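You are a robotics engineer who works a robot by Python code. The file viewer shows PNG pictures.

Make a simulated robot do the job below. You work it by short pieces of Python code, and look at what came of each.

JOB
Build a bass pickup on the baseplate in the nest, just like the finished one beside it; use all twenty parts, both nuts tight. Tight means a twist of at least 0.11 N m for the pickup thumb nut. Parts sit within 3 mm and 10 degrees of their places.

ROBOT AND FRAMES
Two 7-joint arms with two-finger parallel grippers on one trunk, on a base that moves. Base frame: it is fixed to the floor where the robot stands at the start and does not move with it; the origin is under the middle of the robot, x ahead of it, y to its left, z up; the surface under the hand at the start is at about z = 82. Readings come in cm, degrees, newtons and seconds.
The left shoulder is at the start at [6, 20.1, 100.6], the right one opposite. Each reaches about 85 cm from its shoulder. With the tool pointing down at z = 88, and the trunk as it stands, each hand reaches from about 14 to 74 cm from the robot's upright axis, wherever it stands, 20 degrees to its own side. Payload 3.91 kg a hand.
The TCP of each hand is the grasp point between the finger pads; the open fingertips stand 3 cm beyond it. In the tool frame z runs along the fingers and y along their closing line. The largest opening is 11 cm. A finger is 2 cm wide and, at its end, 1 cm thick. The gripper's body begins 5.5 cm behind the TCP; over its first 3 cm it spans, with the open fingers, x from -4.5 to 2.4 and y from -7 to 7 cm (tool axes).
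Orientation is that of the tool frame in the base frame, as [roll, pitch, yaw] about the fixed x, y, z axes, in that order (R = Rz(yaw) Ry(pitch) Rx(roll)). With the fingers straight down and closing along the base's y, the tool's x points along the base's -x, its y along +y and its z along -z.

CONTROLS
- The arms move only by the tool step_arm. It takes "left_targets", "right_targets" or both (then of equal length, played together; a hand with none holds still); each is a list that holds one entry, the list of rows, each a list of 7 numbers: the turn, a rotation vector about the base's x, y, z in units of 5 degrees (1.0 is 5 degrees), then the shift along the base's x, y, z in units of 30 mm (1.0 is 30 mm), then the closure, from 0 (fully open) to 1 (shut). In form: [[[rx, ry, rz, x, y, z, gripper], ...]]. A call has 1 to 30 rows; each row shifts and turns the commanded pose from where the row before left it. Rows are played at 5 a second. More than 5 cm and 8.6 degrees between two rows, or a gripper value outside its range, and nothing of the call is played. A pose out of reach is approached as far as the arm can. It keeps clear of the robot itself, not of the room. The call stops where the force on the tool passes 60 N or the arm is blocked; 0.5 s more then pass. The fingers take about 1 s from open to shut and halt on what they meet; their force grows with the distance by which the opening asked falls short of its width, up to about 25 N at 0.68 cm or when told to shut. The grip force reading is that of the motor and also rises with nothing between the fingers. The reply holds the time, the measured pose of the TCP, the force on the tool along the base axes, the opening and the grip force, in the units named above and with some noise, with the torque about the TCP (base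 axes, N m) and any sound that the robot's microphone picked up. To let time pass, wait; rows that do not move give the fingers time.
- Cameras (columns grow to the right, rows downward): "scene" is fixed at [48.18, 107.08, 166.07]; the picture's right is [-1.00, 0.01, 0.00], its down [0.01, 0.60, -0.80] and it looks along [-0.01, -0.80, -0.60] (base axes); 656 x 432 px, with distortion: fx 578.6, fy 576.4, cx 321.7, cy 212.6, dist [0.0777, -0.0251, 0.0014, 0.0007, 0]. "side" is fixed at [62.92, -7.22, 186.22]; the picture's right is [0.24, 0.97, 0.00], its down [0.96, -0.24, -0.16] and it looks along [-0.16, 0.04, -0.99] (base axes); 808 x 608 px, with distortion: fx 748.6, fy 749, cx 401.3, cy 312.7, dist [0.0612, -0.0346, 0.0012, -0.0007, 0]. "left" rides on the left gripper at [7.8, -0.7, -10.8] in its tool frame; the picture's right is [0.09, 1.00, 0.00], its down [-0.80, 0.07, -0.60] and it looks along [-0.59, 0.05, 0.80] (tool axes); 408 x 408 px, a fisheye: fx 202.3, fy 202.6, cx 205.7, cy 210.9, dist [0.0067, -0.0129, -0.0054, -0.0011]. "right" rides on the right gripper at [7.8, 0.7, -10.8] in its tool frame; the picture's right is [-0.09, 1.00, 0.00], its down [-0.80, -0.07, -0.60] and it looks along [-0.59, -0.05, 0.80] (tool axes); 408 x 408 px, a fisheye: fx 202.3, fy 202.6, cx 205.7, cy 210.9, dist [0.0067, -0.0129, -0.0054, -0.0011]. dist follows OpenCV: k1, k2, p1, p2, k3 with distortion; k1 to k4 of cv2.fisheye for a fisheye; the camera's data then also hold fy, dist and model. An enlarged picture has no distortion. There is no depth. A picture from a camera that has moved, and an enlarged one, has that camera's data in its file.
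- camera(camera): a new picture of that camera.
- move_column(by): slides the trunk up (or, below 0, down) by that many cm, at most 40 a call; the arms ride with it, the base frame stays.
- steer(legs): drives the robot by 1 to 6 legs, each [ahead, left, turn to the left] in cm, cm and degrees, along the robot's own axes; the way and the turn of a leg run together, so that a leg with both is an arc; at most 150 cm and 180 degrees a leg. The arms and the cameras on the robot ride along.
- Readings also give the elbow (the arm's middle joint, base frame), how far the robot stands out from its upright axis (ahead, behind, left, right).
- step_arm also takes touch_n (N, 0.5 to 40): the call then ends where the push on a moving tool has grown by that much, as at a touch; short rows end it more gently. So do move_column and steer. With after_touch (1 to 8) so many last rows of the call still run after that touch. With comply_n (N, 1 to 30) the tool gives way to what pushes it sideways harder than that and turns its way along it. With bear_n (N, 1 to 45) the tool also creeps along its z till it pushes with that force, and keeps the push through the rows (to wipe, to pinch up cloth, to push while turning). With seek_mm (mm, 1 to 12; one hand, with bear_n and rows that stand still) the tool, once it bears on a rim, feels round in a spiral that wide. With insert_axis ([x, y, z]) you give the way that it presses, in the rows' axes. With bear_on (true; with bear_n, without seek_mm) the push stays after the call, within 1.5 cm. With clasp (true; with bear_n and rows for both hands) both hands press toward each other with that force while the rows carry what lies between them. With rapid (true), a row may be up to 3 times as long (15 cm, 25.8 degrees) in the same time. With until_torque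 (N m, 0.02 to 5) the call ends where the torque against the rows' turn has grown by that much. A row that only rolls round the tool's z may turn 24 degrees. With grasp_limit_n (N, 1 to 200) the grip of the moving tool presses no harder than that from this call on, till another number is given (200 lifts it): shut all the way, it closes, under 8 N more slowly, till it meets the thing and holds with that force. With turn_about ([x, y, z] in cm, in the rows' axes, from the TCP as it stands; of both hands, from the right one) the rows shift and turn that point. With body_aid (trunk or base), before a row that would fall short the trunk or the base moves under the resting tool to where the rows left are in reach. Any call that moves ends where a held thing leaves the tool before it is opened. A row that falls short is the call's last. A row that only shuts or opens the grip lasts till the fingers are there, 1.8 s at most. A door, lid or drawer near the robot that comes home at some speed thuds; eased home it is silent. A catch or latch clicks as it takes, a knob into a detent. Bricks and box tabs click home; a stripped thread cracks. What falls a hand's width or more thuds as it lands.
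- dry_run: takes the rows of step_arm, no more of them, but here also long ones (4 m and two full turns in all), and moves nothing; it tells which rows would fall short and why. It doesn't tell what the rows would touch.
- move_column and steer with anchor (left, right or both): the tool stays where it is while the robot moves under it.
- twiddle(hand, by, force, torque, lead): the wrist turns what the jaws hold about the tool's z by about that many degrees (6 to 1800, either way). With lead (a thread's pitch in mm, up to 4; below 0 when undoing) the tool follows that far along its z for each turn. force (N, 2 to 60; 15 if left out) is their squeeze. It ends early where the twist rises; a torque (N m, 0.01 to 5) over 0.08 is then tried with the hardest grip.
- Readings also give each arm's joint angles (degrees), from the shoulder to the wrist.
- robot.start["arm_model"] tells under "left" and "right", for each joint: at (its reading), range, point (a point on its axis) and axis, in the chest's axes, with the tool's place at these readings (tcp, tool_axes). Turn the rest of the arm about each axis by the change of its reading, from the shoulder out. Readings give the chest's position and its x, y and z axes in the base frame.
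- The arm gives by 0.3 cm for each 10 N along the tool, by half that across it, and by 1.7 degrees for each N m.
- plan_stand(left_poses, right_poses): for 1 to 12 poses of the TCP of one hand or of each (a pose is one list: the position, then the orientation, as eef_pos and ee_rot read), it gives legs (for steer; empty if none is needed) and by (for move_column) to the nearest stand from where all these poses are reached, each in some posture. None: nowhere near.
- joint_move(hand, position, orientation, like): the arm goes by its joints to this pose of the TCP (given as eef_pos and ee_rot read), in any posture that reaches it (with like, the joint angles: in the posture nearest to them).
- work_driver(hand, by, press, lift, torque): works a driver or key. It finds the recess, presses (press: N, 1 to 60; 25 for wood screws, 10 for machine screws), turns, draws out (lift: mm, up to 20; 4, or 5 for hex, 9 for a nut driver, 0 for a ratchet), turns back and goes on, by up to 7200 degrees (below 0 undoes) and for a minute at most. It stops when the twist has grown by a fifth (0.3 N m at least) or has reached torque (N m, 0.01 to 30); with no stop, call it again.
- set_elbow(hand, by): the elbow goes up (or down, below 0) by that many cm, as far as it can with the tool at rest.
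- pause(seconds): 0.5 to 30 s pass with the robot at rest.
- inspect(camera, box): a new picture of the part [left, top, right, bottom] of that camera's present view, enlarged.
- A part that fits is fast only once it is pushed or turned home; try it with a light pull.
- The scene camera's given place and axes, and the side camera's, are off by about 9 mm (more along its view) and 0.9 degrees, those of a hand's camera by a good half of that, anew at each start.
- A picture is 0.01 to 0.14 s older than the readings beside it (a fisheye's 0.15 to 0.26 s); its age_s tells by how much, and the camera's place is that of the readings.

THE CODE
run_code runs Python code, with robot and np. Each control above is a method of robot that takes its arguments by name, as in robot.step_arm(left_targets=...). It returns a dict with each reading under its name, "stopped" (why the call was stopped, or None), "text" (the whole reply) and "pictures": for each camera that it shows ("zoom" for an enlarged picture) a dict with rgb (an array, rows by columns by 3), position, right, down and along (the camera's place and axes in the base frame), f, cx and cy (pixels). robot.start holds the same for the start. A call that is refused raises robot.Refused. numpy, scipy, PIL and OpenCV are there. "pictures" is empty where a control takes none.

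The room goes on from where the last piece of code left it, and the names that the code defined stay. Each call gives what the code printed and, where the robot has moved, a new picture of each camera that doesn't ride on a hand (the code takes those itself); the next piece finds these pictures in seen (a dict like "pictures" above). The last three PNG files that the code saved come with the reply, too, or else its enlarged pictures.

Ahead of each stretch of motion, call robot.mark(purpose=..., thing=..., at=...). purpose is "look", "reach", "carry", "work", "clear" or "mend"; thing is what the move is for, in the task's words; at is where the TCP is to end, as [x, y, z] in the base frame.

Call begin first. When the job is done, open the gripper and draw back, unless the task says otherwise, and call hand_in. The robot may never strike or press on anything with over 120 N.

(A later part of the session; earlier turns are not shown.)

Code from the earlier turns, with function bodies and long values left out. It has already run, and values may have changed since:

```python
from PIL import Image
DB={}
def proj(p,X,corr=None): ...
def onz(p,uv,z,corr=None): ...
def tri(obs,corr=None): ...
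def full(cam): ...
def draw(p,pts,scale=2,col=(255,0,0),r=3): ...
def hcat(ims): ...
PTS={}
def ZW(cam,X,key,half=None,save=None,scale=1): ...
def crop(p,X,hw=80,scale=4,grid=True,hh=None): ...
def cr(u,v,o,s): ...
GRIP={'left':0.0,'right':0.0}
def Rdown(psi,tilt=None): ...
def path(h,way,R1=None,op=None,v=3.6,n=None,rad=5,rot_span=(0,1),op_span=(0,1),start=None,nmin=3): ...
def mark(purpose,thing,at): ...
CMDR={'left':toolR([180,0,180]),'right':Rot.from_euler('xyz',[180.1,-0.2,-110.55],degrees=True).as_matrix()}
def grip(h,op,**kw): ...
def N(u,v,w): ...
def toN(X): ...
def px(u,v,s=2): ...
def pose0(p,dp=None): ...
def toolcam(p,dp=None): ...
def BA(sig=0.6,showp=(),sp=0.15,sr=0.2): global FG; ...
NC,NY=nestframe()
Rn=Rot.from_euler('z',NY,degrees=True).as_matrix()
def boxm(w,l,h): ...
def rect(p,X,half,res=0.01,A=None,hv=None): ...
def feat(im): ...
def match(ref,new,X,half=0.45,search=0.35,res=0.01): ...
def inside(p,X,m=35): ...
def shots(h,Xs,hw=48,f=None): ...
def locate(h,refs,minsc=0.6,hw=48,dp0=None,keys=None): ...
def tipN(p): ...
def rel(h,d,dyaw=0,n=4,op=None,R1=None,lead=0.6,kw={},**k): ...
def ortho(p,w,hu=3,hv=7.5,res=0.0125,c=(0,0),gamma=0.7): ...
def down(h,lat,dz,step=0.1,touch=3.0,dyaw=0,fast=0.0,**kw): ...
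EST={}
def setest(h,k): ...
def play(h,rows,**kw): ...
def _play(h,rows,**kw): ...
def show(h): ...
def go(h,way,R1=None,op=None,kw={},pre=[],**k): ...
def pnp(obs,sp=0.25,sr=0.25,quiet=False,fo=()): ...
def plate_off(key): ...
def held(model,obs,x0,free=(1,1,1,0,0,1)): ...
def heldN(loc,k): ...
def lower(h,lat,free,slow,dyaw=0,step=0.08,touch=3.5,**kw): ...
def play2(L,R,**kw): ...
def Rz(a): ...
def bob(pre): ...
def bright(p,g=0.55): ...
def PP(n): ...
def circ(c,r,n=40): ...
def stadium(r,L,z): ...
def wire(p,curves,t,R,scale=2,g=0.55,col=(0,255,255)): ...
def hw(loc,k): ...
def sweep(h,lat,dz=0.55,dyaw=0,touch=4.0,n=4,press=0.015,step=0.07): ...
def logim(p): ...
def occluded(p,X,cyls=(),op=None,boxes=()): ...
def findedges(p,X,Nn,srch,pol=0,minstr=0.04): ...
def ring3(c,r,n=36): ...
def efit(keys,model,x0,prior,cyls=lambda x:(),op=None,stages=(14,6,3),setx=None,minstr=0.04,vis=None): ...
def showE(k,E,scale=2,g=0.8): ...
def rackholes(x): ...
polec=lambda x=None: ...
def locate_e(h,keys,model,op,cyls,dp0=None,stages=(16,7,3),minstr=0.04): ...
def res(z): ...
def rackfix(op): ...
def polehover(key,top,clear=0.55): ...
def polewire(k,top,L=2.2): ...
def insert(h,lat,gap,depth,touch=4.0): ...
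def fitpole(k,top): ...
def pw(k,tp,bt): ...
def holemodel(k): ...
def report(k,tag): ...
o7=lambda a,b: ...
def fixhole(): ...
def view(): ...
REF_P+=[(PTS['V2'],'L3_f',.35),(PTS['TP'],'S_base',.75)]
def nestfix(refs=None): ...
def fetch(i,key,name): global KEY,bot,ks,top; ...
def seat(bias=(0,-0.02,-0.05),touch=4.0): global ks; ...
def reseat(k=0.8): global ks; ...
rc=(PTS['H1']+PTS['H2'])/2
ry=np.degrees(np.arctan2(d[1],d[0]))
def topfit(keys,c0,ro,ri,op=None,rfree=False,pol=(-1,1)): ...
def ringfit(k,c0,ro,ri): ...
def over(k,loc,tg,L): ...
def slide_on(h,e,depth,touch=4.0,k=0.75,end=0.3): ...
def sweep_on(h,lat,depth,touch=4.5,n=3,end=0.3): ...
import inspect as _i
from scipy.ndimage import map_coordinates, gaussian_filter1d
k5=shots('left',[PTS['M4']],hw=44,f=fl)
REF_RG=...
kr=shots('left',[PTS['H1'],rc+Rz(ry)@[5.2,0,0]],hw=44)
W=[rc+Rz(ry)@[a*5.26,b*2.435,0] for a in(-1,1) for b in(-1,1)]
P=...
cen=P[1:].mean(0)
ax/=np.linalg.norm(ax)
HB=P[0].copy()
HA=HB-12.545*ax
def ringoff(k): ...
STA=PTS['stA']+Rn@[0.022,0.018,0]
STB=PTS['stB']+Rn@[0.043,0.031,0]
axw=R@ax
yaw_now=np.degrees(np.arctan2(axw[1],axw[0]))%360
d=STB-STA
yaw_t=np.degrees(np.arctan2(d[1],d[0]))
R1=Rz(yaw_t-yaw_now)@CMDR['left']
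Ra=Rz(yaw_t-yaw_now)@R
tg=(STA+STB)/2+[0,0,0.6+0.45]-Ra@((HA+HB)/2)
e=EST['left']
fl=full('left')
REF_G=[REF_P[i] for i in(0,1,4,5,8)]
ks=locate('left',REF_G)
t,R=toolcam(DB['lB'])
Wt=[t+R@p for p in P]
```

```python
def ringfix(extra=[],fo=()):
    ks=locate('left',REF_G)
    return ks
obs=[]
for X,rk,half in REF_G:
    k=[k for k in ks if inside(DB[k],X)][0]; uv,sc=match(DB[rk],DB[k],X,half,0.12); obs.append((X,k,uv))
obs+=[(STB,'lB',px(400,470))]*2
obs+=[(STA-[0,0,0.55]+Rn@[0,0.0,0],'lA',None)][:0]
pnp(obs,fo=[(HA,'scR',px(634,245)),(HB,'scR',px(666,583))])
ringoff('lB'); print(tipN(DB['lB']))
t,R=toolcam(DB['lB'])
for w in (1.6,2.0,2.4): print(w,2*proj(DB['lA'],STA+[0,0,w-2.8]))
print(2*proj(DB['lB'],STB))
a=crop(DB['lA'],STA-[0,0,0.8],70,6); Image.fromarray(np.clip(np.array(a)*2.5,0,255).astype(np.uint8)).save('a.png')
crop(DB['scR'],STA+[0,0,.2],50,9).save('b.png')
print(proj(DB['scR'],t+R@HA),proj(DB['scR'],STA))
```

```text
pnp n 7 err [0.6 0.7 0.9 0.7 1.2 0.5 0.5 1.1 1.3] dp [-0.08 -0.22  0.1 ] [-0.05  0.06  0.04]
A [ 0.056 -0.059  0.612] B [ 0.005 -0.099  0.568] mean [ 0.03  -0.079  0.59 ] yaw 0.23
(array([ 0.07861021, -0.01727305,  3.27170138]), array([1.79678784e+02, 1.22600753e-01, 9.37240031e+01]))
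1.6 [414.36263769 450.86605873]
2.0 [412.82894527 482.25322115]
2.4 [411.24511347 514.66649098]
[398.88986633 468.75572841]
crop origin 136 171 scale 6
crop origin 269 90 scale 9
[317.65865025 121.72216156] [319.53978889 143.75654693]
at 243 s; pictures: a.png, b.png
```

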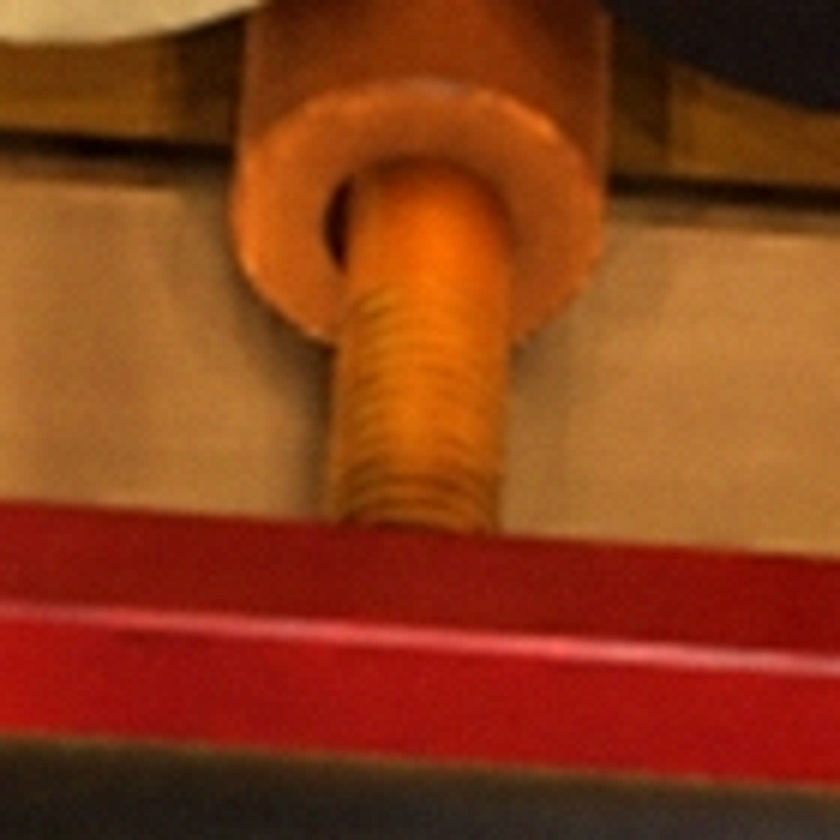

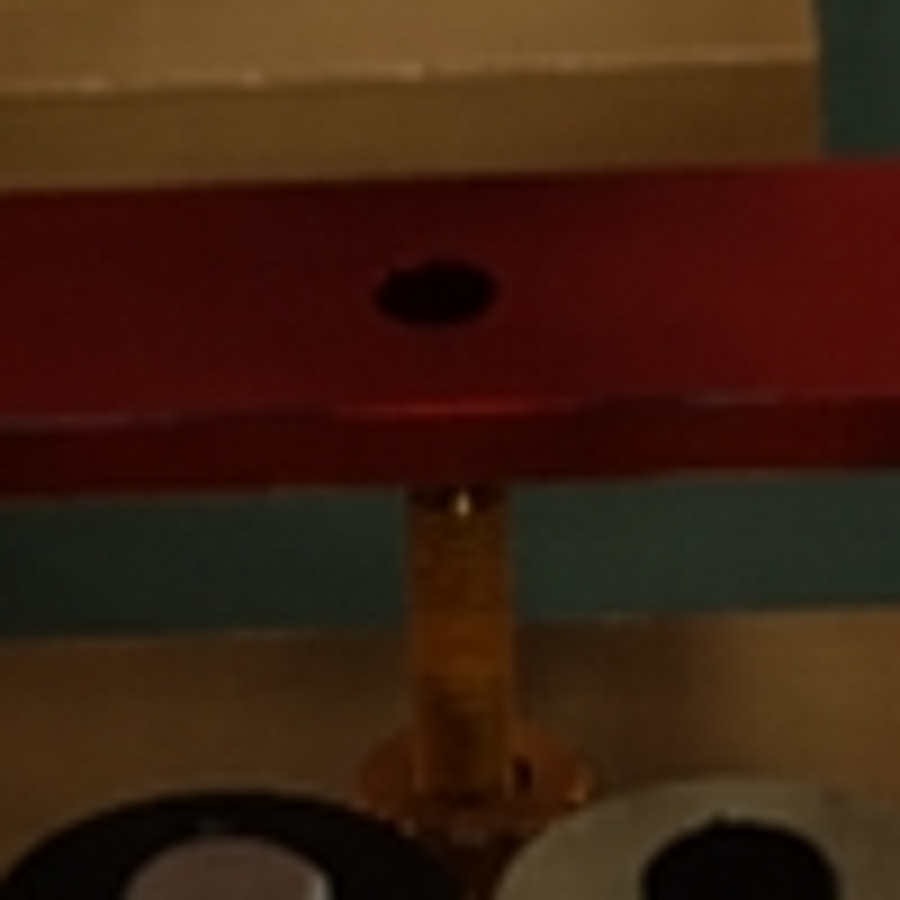

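```python
REF_G=[(PTS['S2'],)]
def ringloc():
    ks=locate('left',REF_G2)
    ringoff(ks[0]); return ks
REF_G2=[]
for X,k,uv in obs[:5]: REF_G2.append((X,k,0.45 if abs(toN(X)[0])<8 else 0.75))
ZW('left',N(0,-3.6,2.3),'lP')
REF_G2+=[(N(1.22,-3.58,2.31),'lP',0.4),(N(1.22,-1.79,2.31),'lP',0.4)]
setest('left','lB')
mark('carry','ring',EST['left']+[0,0,-0.59-1.68])
r=rel('left',Rn@[-0.022,0.065,-0.40],dyaw=-0.2,n=3)
ks=ringloc()
ZW('left',STB,'lB'); t,R=toolcam(DB['lB']); ZW('scene',N(0,0,3),'scR')
hcat([draw(DB['lB'],[t+R@HB,STB],scale=2),draw(DB['scR'],[t+R@HA,t+R@HB,STA,STB],scale=2).crop((400,50,950,866))]).save('a.png')
```

```text
left t 243.6 pos [51.77, -11.67, 89.28] rot [179.9, -0.2, 93.7] F [0.6, -0.3, -0.8] Tq [0.02, -0.02, 0.02] open 6.3 gf 18.9 |  []
pnp n 7 err [0.1 0.1 0.2 0.1 0.1 0.1 0.1] dp [ 0.04 -0.07  0.03] [-0.08  0.1   0.04]
scores [0.99, 1.0, 0.98, 0.99, 0.97, 0.94, 0.98]
A [0.089 0.154 0.263] B [0.036 0.113 0.243] mean [0.062 0.133 0.253] yaw 0.24
at 244 s; pictures: scene, side, a.png
```

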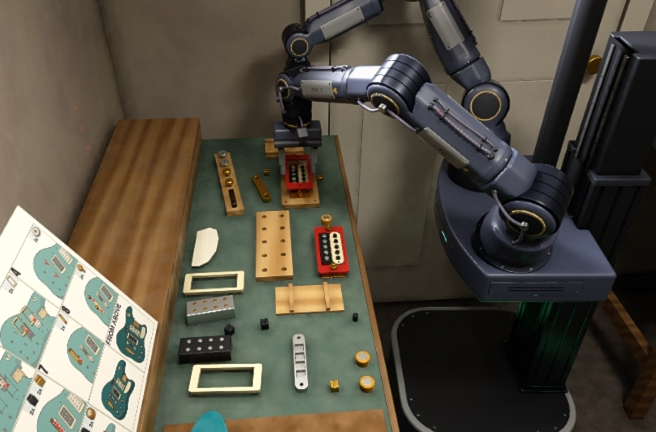

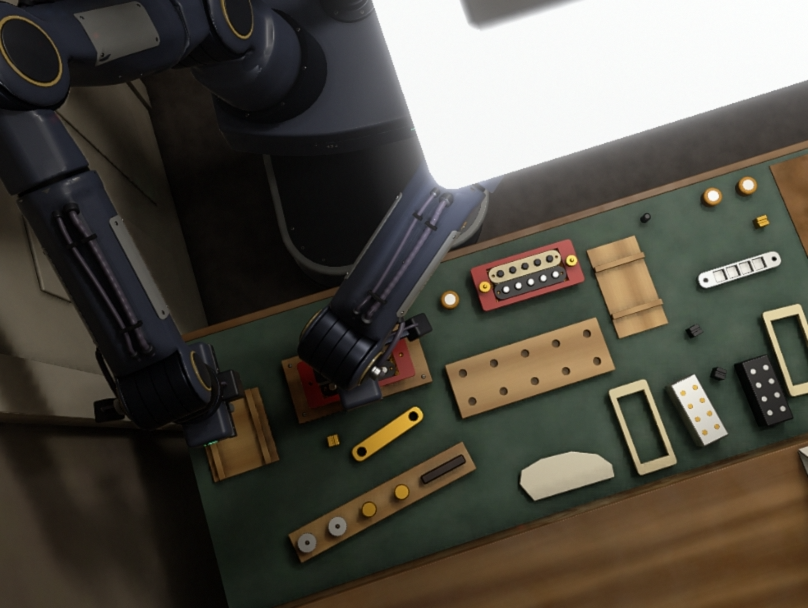

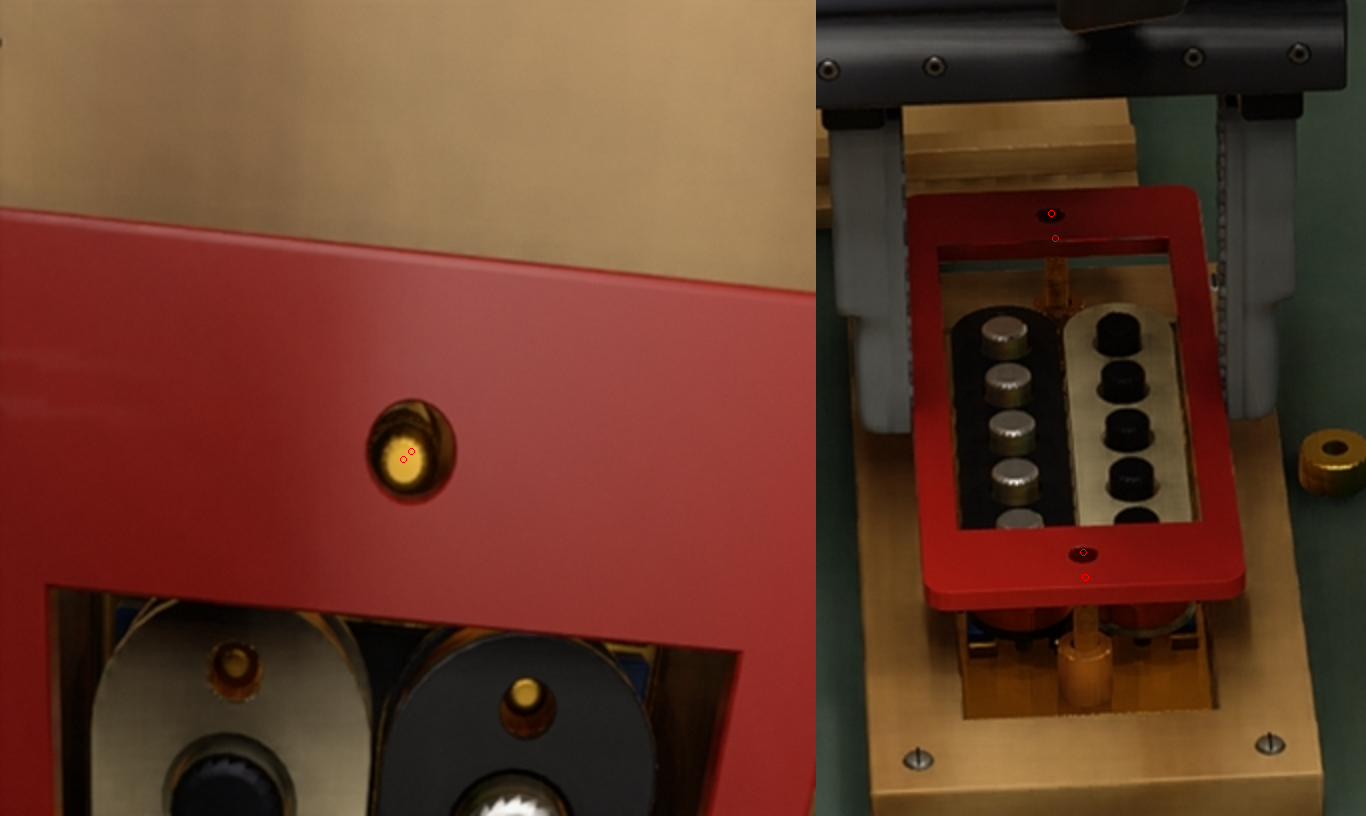

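```python
r=rel('left',Rn@[-0.05,-0.09,-0.12],dyaw=-0.15,n=2)
ks=ringloc()
ZW('left',STB,'lB'); t,R=toolcam(DB['lB']); ZW('scene',N(0,0,3),'scR')
hcat([draw(DB['lB'],[t+R@HB,STB],scale=2),draw(DB['scR'],[t+R@HA,t+R@HB,STA,STB],scale=2).crop((400,50,950,866))]).save('a.png')
```

```text
left t 244.0 pos [51.63, -11.85, 89.08] rot [179.9, -0.2, 93.7] F [0.9, 0.2, -1.0] Tq [0.01, 0.0, -0.06] open 6.3 gf 18.5 |  []
pnp n 7 err [0.1 0.1 0.2 0.1 0.2 0.2 0. ] dp [ 0.02 -0.12  0.16] [-0.    0.18  0.05]
scores [0.99, 0.99, 0.99, 0.98, 0.97, 0.96, 0.98]
A [0.048 0.123 0.117] B [-0.008  0.083  0.096] mean [0.02  0.103 0.107] yaw 0.25
at 244 s; pictures: scene, side, a.png
```

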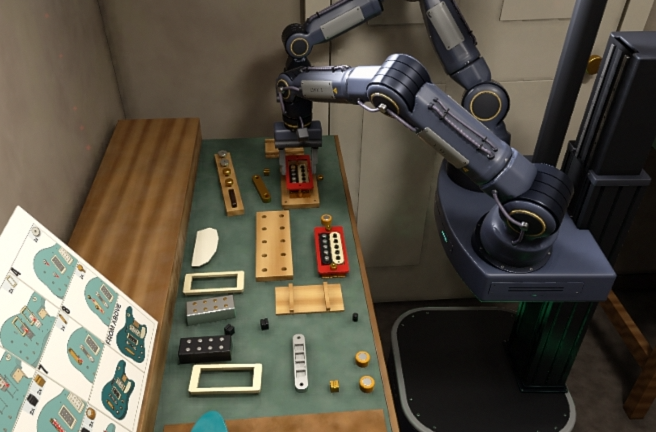

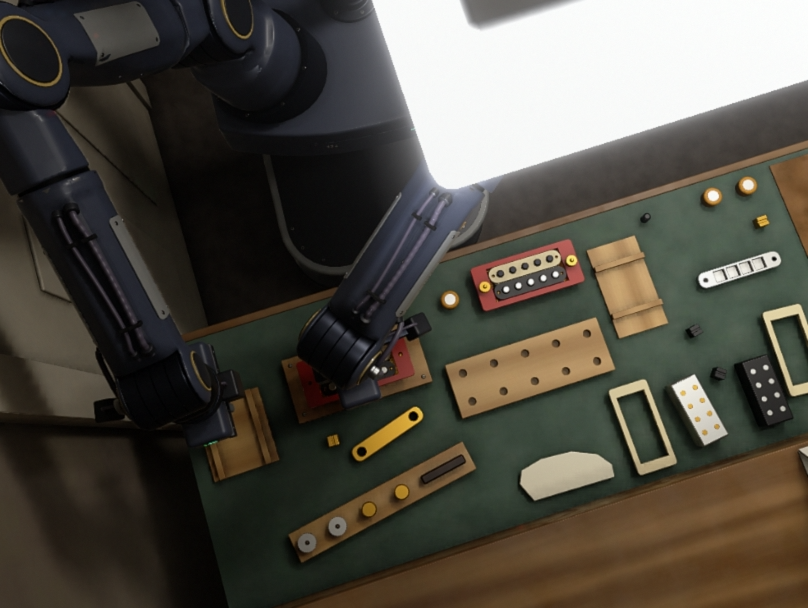

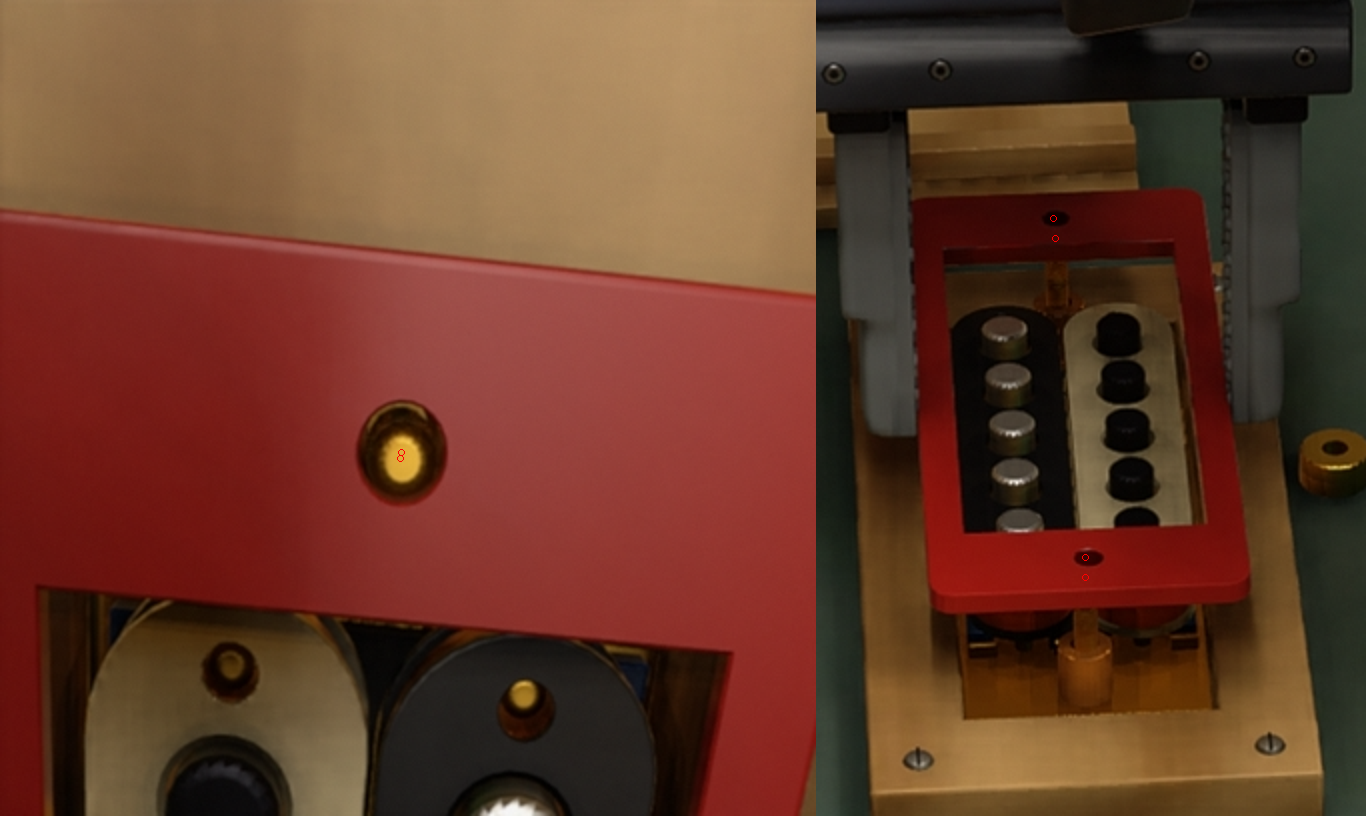

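```python
g=GRIP['left']; lat=Rn@[-0.005,-0.065,0]
rows=[[0,0,-0.05/5,lat[0]/6,lat[1]/6,-0.04/3,g]]*2+[[0,0,0,0,0,-0.09/3,g]]*5
r=play('left',rows,touch_n=3.5)
ks=ringloc()
ZW('left',STB,'lB'); t,R=toolcam(DB['lB']); ZW('scene',N(0,0,3),'scR')
hcat([draw(DB['lB'],[t+R@HB,STB],scale=2),draw(DB['scR'],[t+R@HA,t+R@HB,STA,STB],scale=2).crop((400,50,950,866))]).save('a.png')
```

```text
left t 245.7 pos [51.76, -11.83, 88.45] rot [-180.0, -0.5, 93.3] F [0.4, 0.8, -1.1] Tq [-0.04, -0.03, 0.0] open 6.3 gf 18.9 |  []
pnp n 7 err [0.1 0.1 0.3 0.1 0.2 0.2 0.1] dp [ 0.01 -0.08  0.07] [-0.11  0.23  0.23]
scores [0.99, 1.0, 0.98, 0.99, 0.97, 0.95, 0.97]
A [-0.057  0.051 -0.454] B [-0.007  0.01  -0.452] mean [-0.032  0.03  -0.453] yaw -0.23
at 246 s; pictures: scene, side, a.png
```

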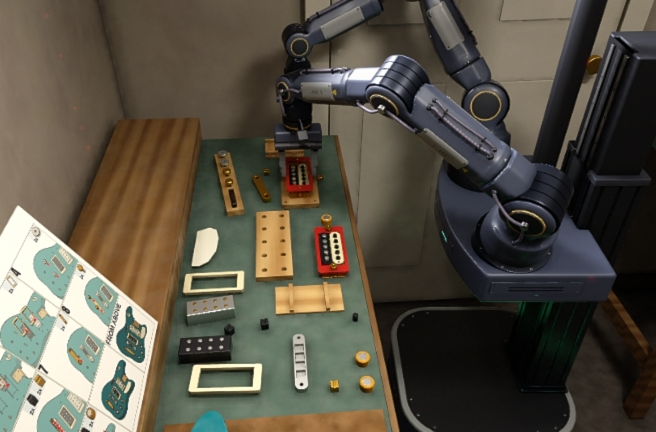

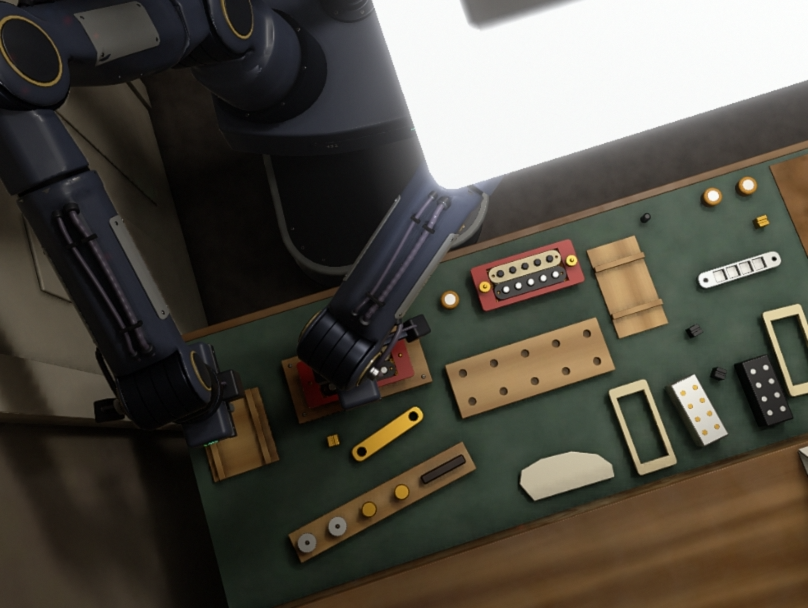

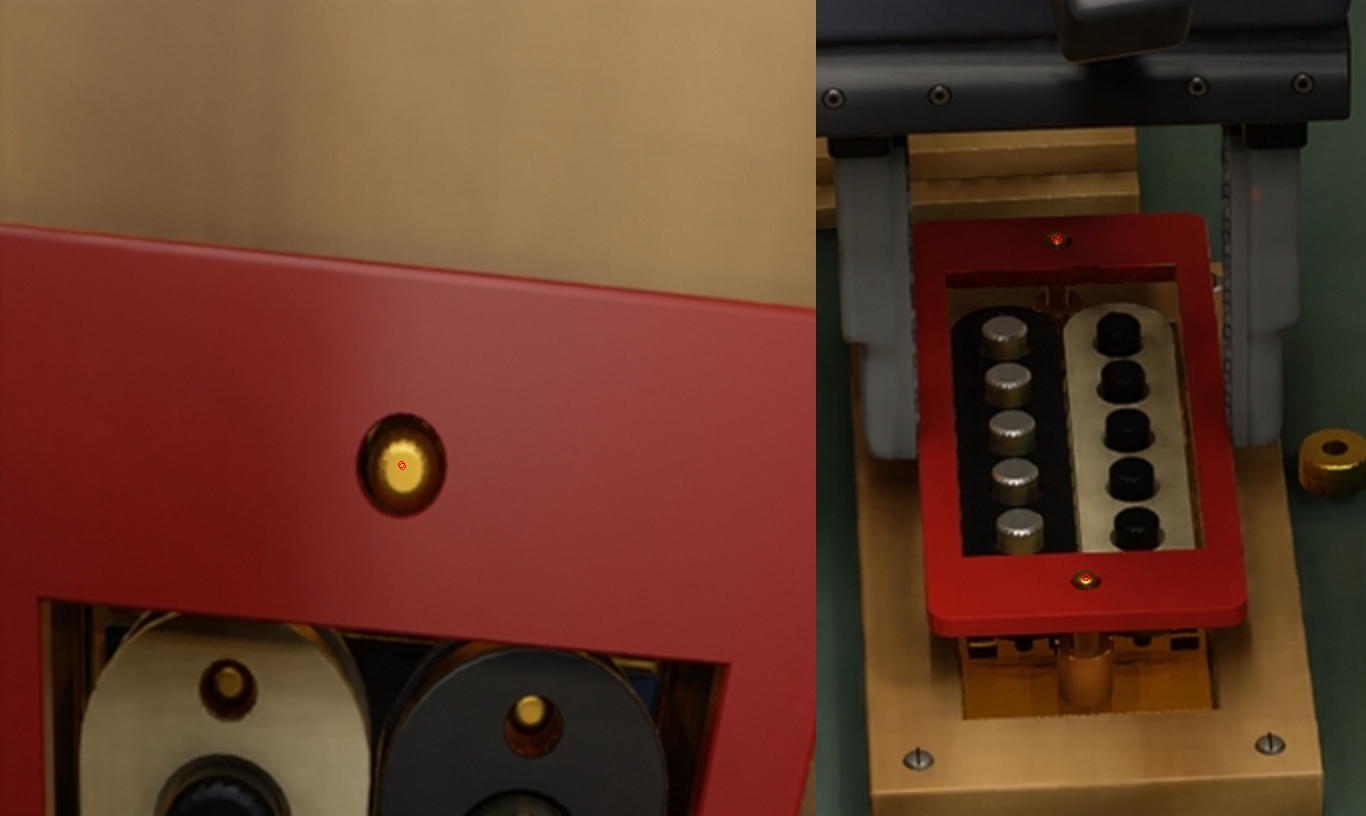

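```python
p=DB['sideX']; g=p['rgb'].astype(float).sum(2)
def prof(P0,P1,n=120):
    S_=np.linspace(0,1,n); uv=np.array([proj(p,P0+(P1-P0)*s) for s in S_]); return map_coordinates(g,[uv[:,1],uv[:,0]],order=1)
o=ortho(p,1.8,0.01); print(type(o),getattr(o,'size',None)); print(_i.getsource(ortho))
t,R=toolcam(DB['lB']); print([toN(t+R@q).round(3) for q in P[1:]])
wire_pts=[toN(t+R@q) for q in P[1:]]
im=o if isinstance(o,Image.Image) else Image.fromarray(o.astype(np.uint8))
im=Image.fromarray(np.clip(255*(np.array(im)/255.)**0.6,0,255).astype(np.uint8)); im.save('a.png')
```

```text
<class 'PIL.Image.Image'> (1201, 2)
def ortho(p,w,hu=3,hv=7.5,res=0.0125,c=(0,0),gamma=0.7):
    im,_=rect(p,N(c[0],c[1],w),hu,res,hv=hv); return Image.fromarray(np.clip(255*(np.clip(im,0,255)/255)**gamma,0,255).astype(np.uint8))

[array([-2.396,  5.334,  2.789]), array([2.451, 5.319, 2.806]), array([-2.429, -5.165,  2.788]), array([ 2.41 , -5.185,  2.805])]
at 246 s; pictures: none, as the robot has not moved
```

```python
from PIL import ImageDraw
im=ortho(p,1.8,hu=3,hv=6,res=0.008,gamma=0.55); print(im.size)
d=ImageDraw.Draw(im); Wd,Hd=im.size
q=[wire_pts[i] for i in(0,1,3,2,0)]
d.line([(Wd/2+a[1]/0.008,Hd/2+a[0]/0.008) for a in q],fill=(0,255,0)); im.save('a.png')
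```

```text
(1501, 751)
at 246 s; pictures: a.png
```

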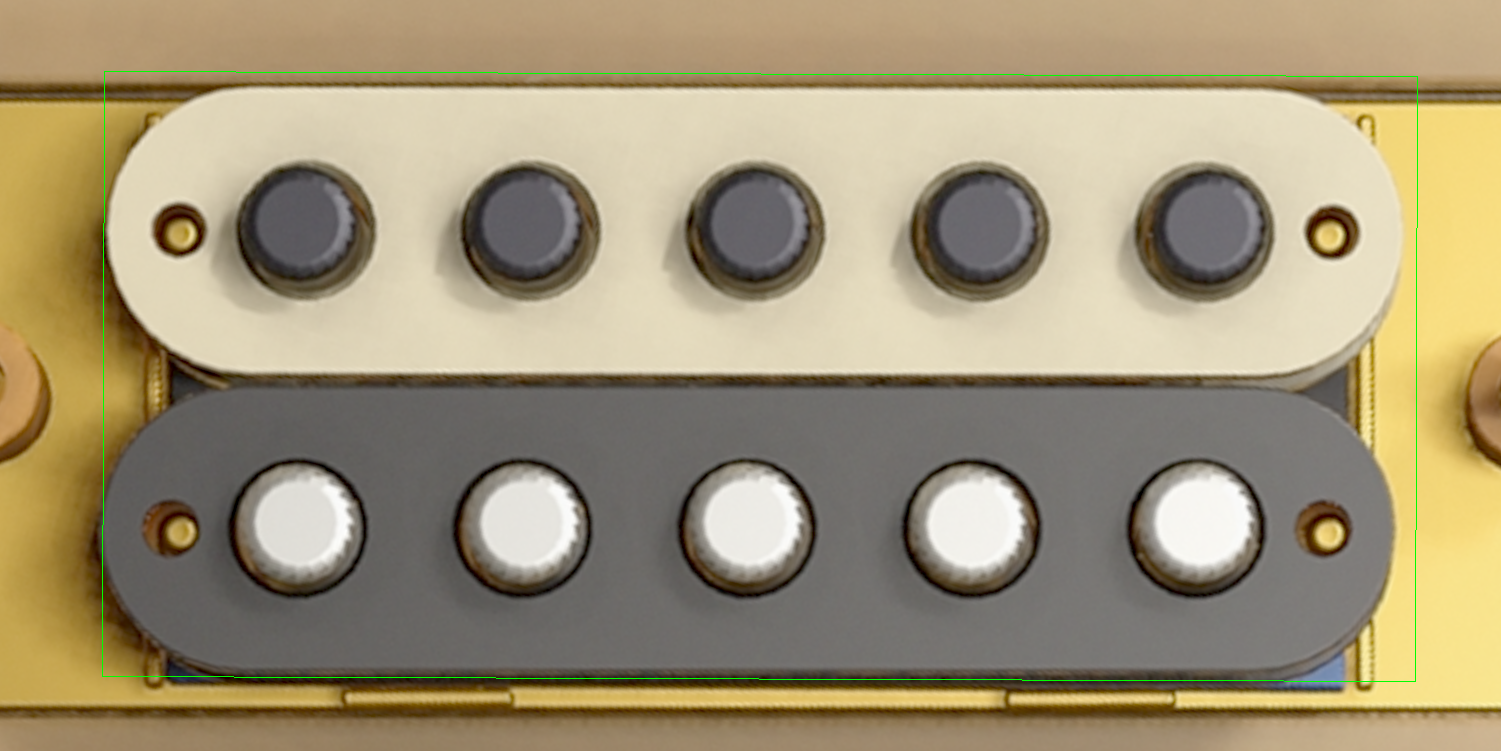

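```python
g=GRIP['left']; lat=Rn@[0.02,-0.055,0]
rows=[[0,0,0.02/5,lat[0]/6,lat[1]/6,-0.16/3,g]]*2+[[0,0,0,0,0,-0.1/3,g]]*12
r=play('left',rows,touch_n=4)
ks=ringloc()
ZW('left',STB,'lB'); t,R=toolcam(DB['lB']); ZW('scene',N(0,0,3),'scR')
hcat([draw(DB['lB'],[t+R@HB,STB],scale=2),draw(DB['scR'],[t+R@HA,t+R@HB,STA,STB],scale=2).crop((400,50,950,866))]).save('a.png')
```

```text
left t 248.5 pos [51.69, -11.99, 87.45] rot [179.9, -0.5, 93.3] F [0.3, 2.4, -0.1] Tq [0.02, -0.01, 0.06] open 6.3 gf 18.8 | stopped in row 12 (left hand): the force on the tool changed by as much as  []
pnp n 7 err [0.3 0.1 0.3 0.1 0.7 0.1 0.5] dp [0.21 0.02 0.16] [-0.09  0.08  0.05]
scores [0.99, 0.99, 0.99, 0.98, 0.93, 0.94, 0.96]
A [-0.044 -0.047 -1.655] B [-0.005 -0.087 -1.605] mean [-0.025 -0.067 -1.63 ] yaw -0.18
at 249 s; pictures: scene, side, a.png
```

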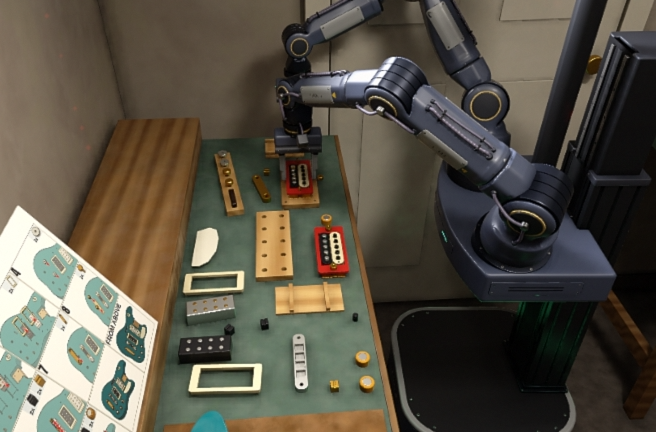

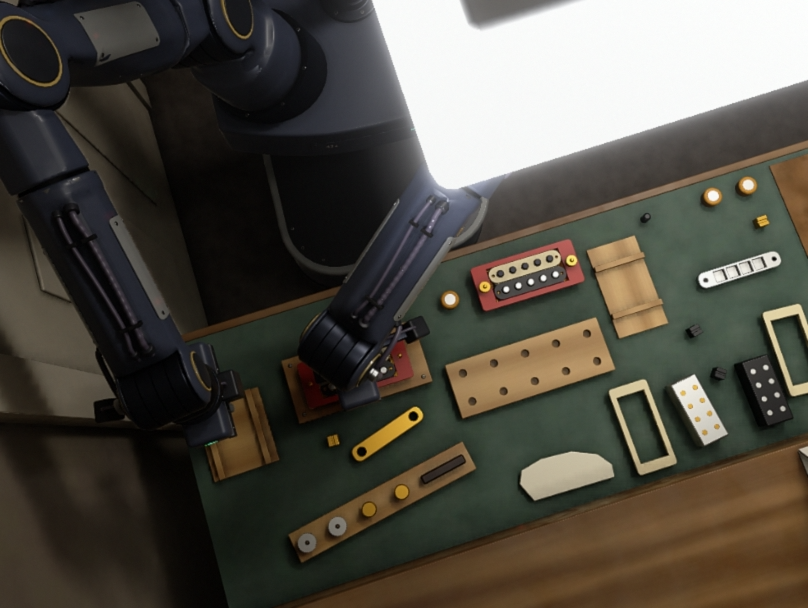

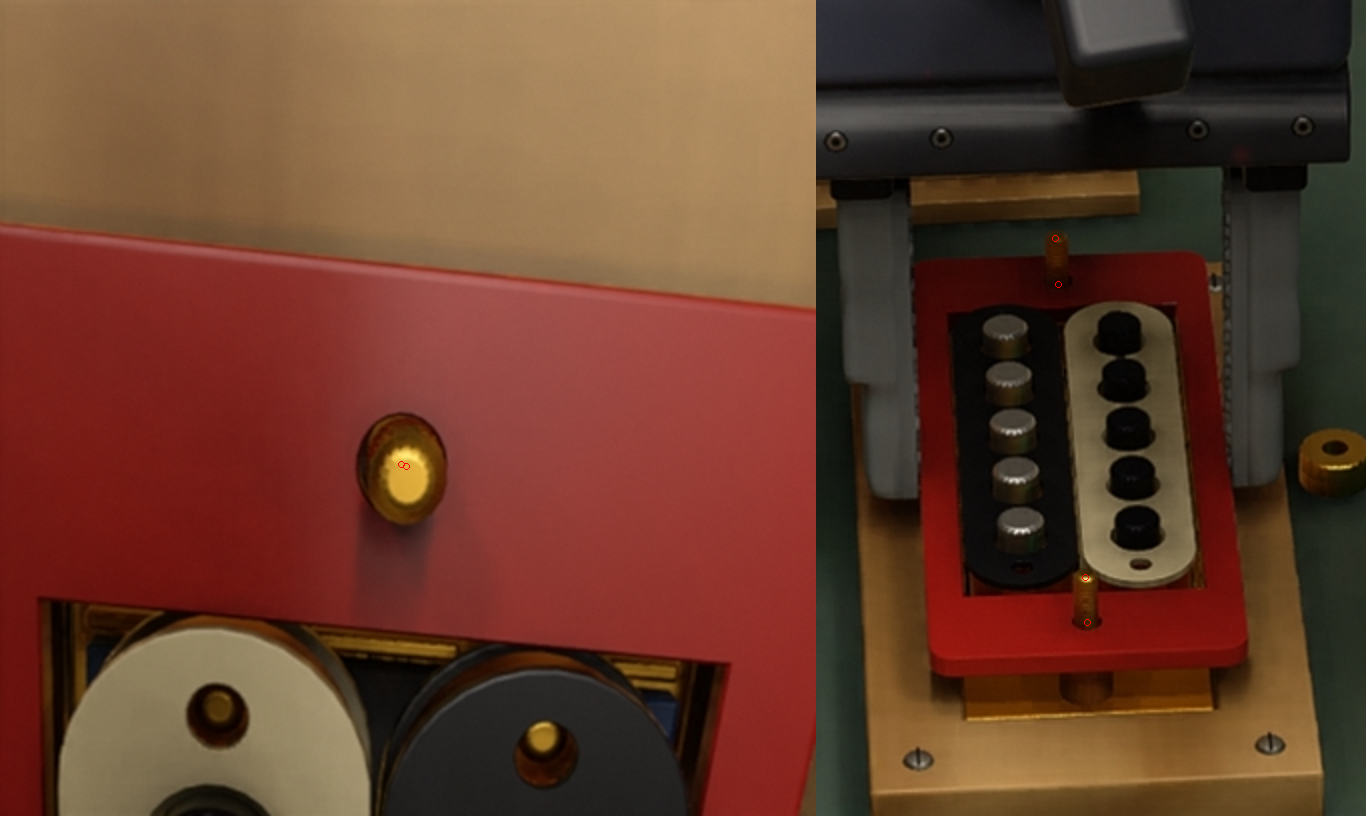

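```python
print(robot.start['left_eef_pos'],robot.start['left_ee_rot'],robot.start['right_eef_pos'],robot.start['right_ee_rot'])
setest('left',ks[0]); e=EST['left']
park=np.array([38.0,25.0,99.0])
mark('clear','ring',park)
grip('left',7.6)
rows=path('left',[e+[0,0,6.5],park],Rdown(120),start=(e,CMDR['left']),rad=4,rot_span=(0.25,1))
print(robot.dry_run(left_targets=[rows])['text'][-300:])
r=play('left',rows)
ZW('side',NC,'sideY'); print(plate_off('sideY'))
ZW('scene',N(0,0,1.5),'scY'); mc=np.array([44.2,14.2,83.9]); ZW('scene',mc,'scM'); ZW('side',mc,'sideM')
hcat([crop(DB['scY'],N(0,0,1.5),150,3,hh=170),crop(DB['scM'],mc,150,3,hh=170)]).save('a.png')
crop(DB['sideY'],NC,400,2,hh=280).save('b.png')
```

```text
[43.13, 10.88, 109.89] [-179.9, -0.1, 180.0] [40.79, -18.07, 115.8] [-180.0, -0.1, 179.9]
left t 249.3 pos [51.68, -12.15, 87.49] rot [-180.0, -0.5, 93.3] F [0.15, 1.02, -0.15] Tq [0.01, 0.01, 0.0] open 7.59 gf 0.1 |  []
every row is in reach
left t 254.2 pos [38.2, 25.05, 99.05] rot [-179.8, 0.0, 119.9] F [0.9, 0.7, -1.1] Tq [-0.03, -0.03, 0.0] open 7.59 gf 0.0 |  []
[[-0.001 -0.031  0.933]
 [ 0.026 -0.019  0.94 ]
 [-0.029 -0.044  0.595]
 [-0.003 -0.046  0.664]
 [-0.013 -0.01   0.664]
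 [ 0.008 -0.029  0.72 ]]
crop origin 178 51 scale 3
crop origin 176 46 scale 3
crop origin 4 25 scale 2
at 254 s; pictures: scene, side, a.png, b.png
```

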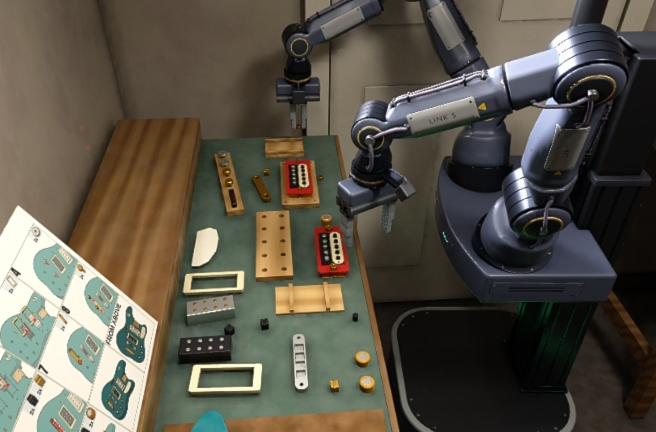

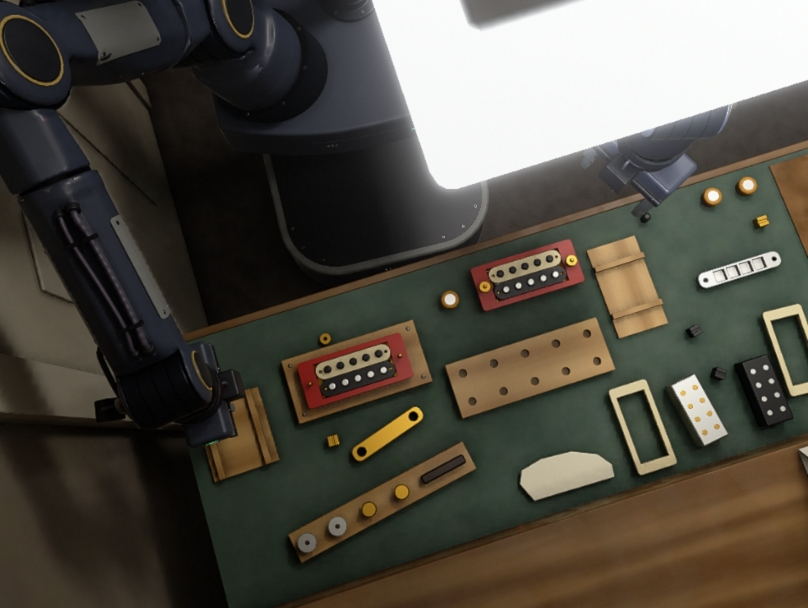

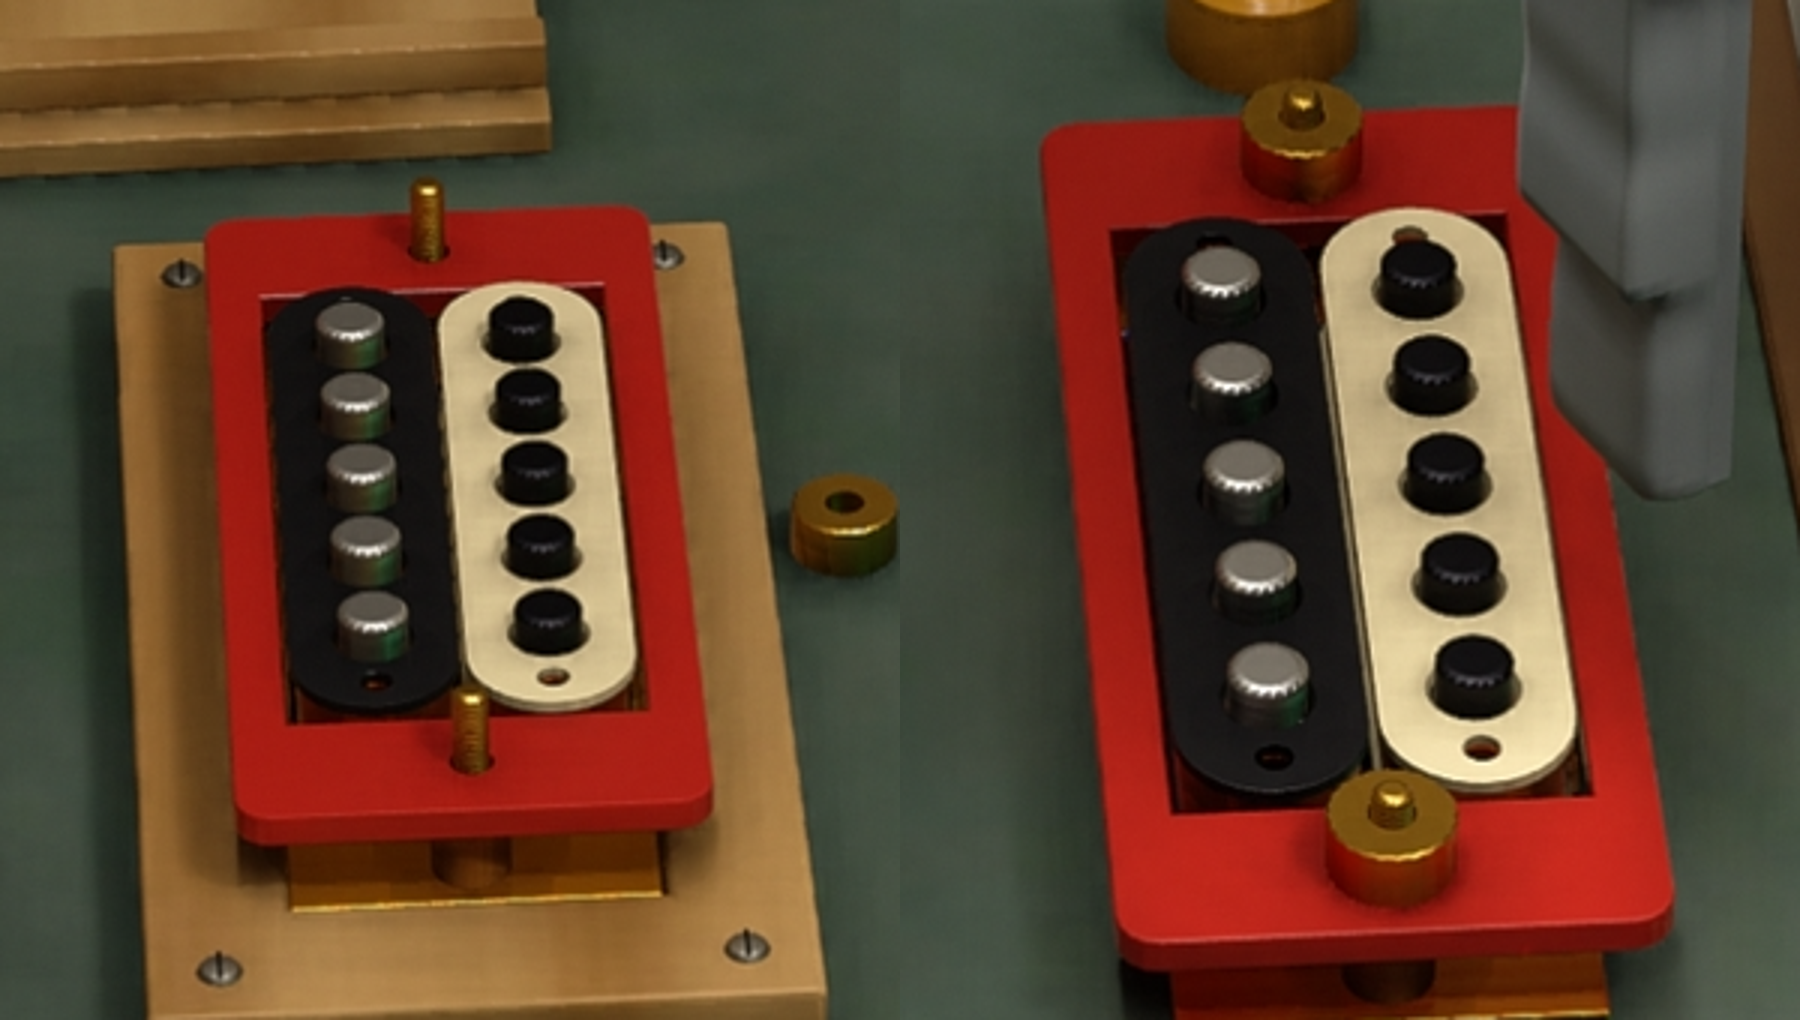

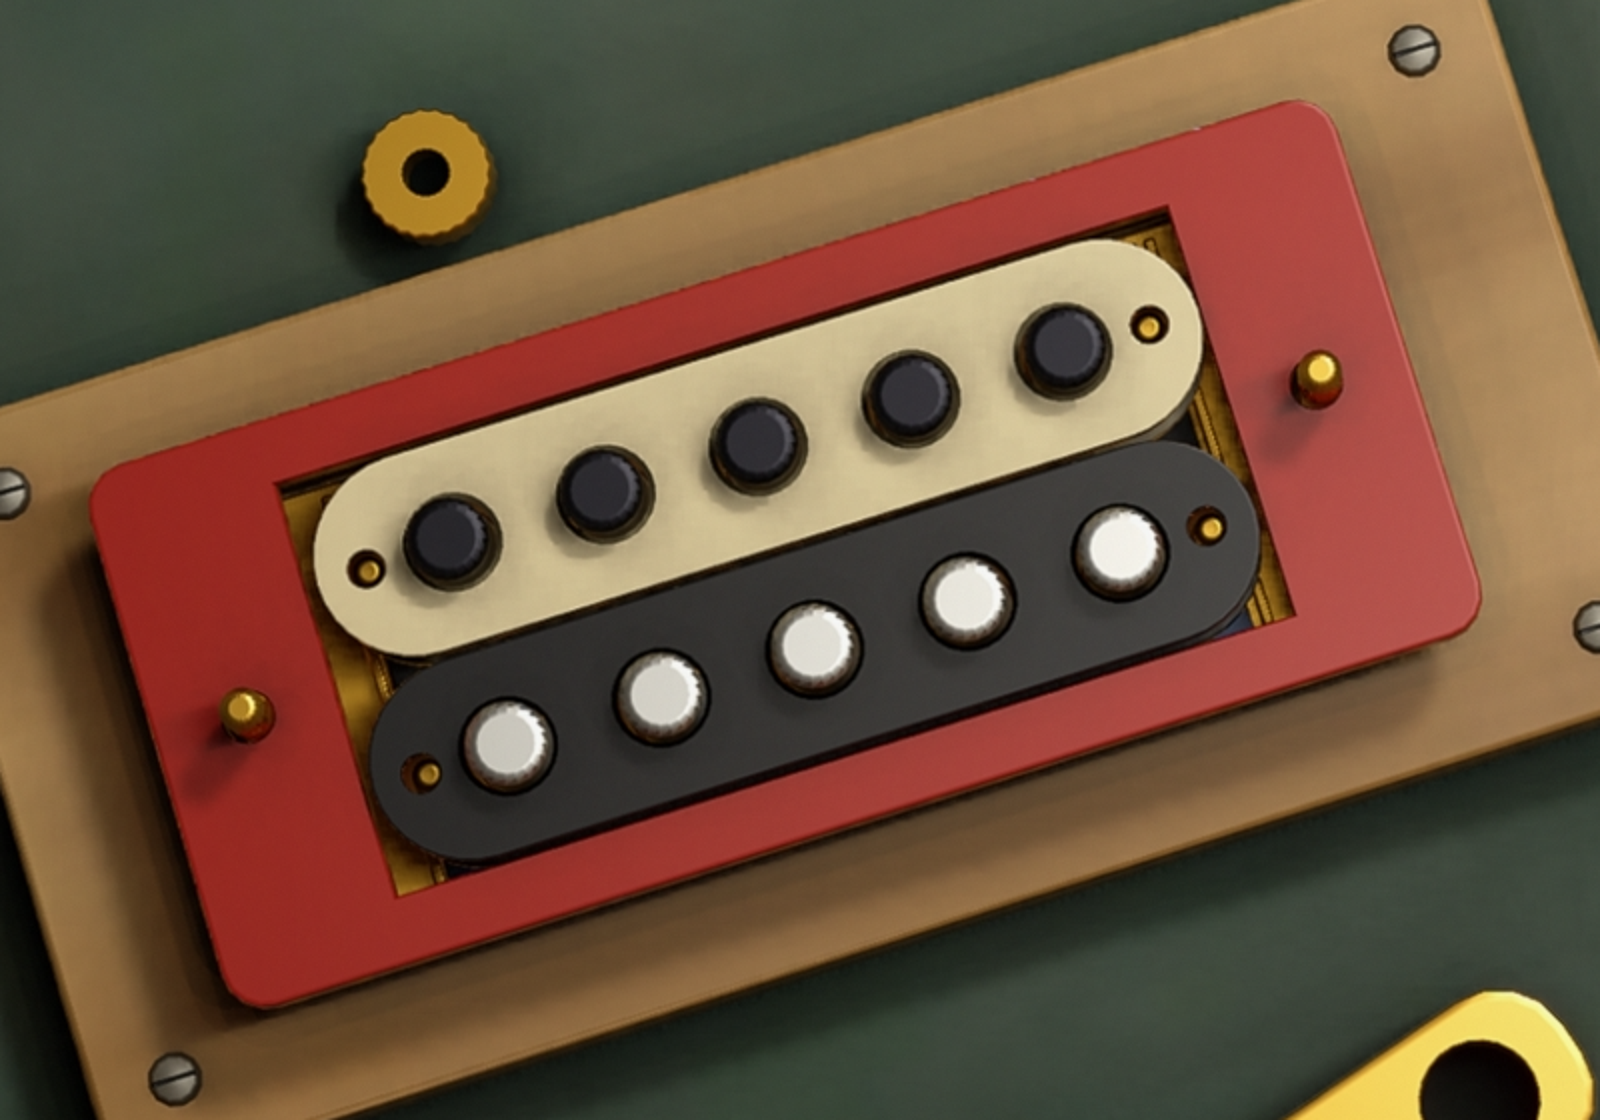

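```python
sd=[(274,483),(1169,205),(1296,616),(397,898)]; sc=[(605,288),(646,711),(289,725),(259,296)]
WC=[]
for a,b in zip(sd,sc):
    X=tri([(DB['sideY'],cr(*a,(4,25),2)),(DB['scY'],cr(*b,(178,51),3))]); X=X[0] if isinstance(X,tuple) else X; WC.append(X); print(toN(X).round(3))
crop(DB['sideM'],mc,400,2,hh=280).save('b.png')
```

```text
[-2.445 -5.36   1.579]
[-2.372  5.219  1.682]
[2.448 5.189 1.677]
[ 2.453 -5.35   1.686]
crop origin 5 25 scale 2
at 254 s; pictures: b.png
```

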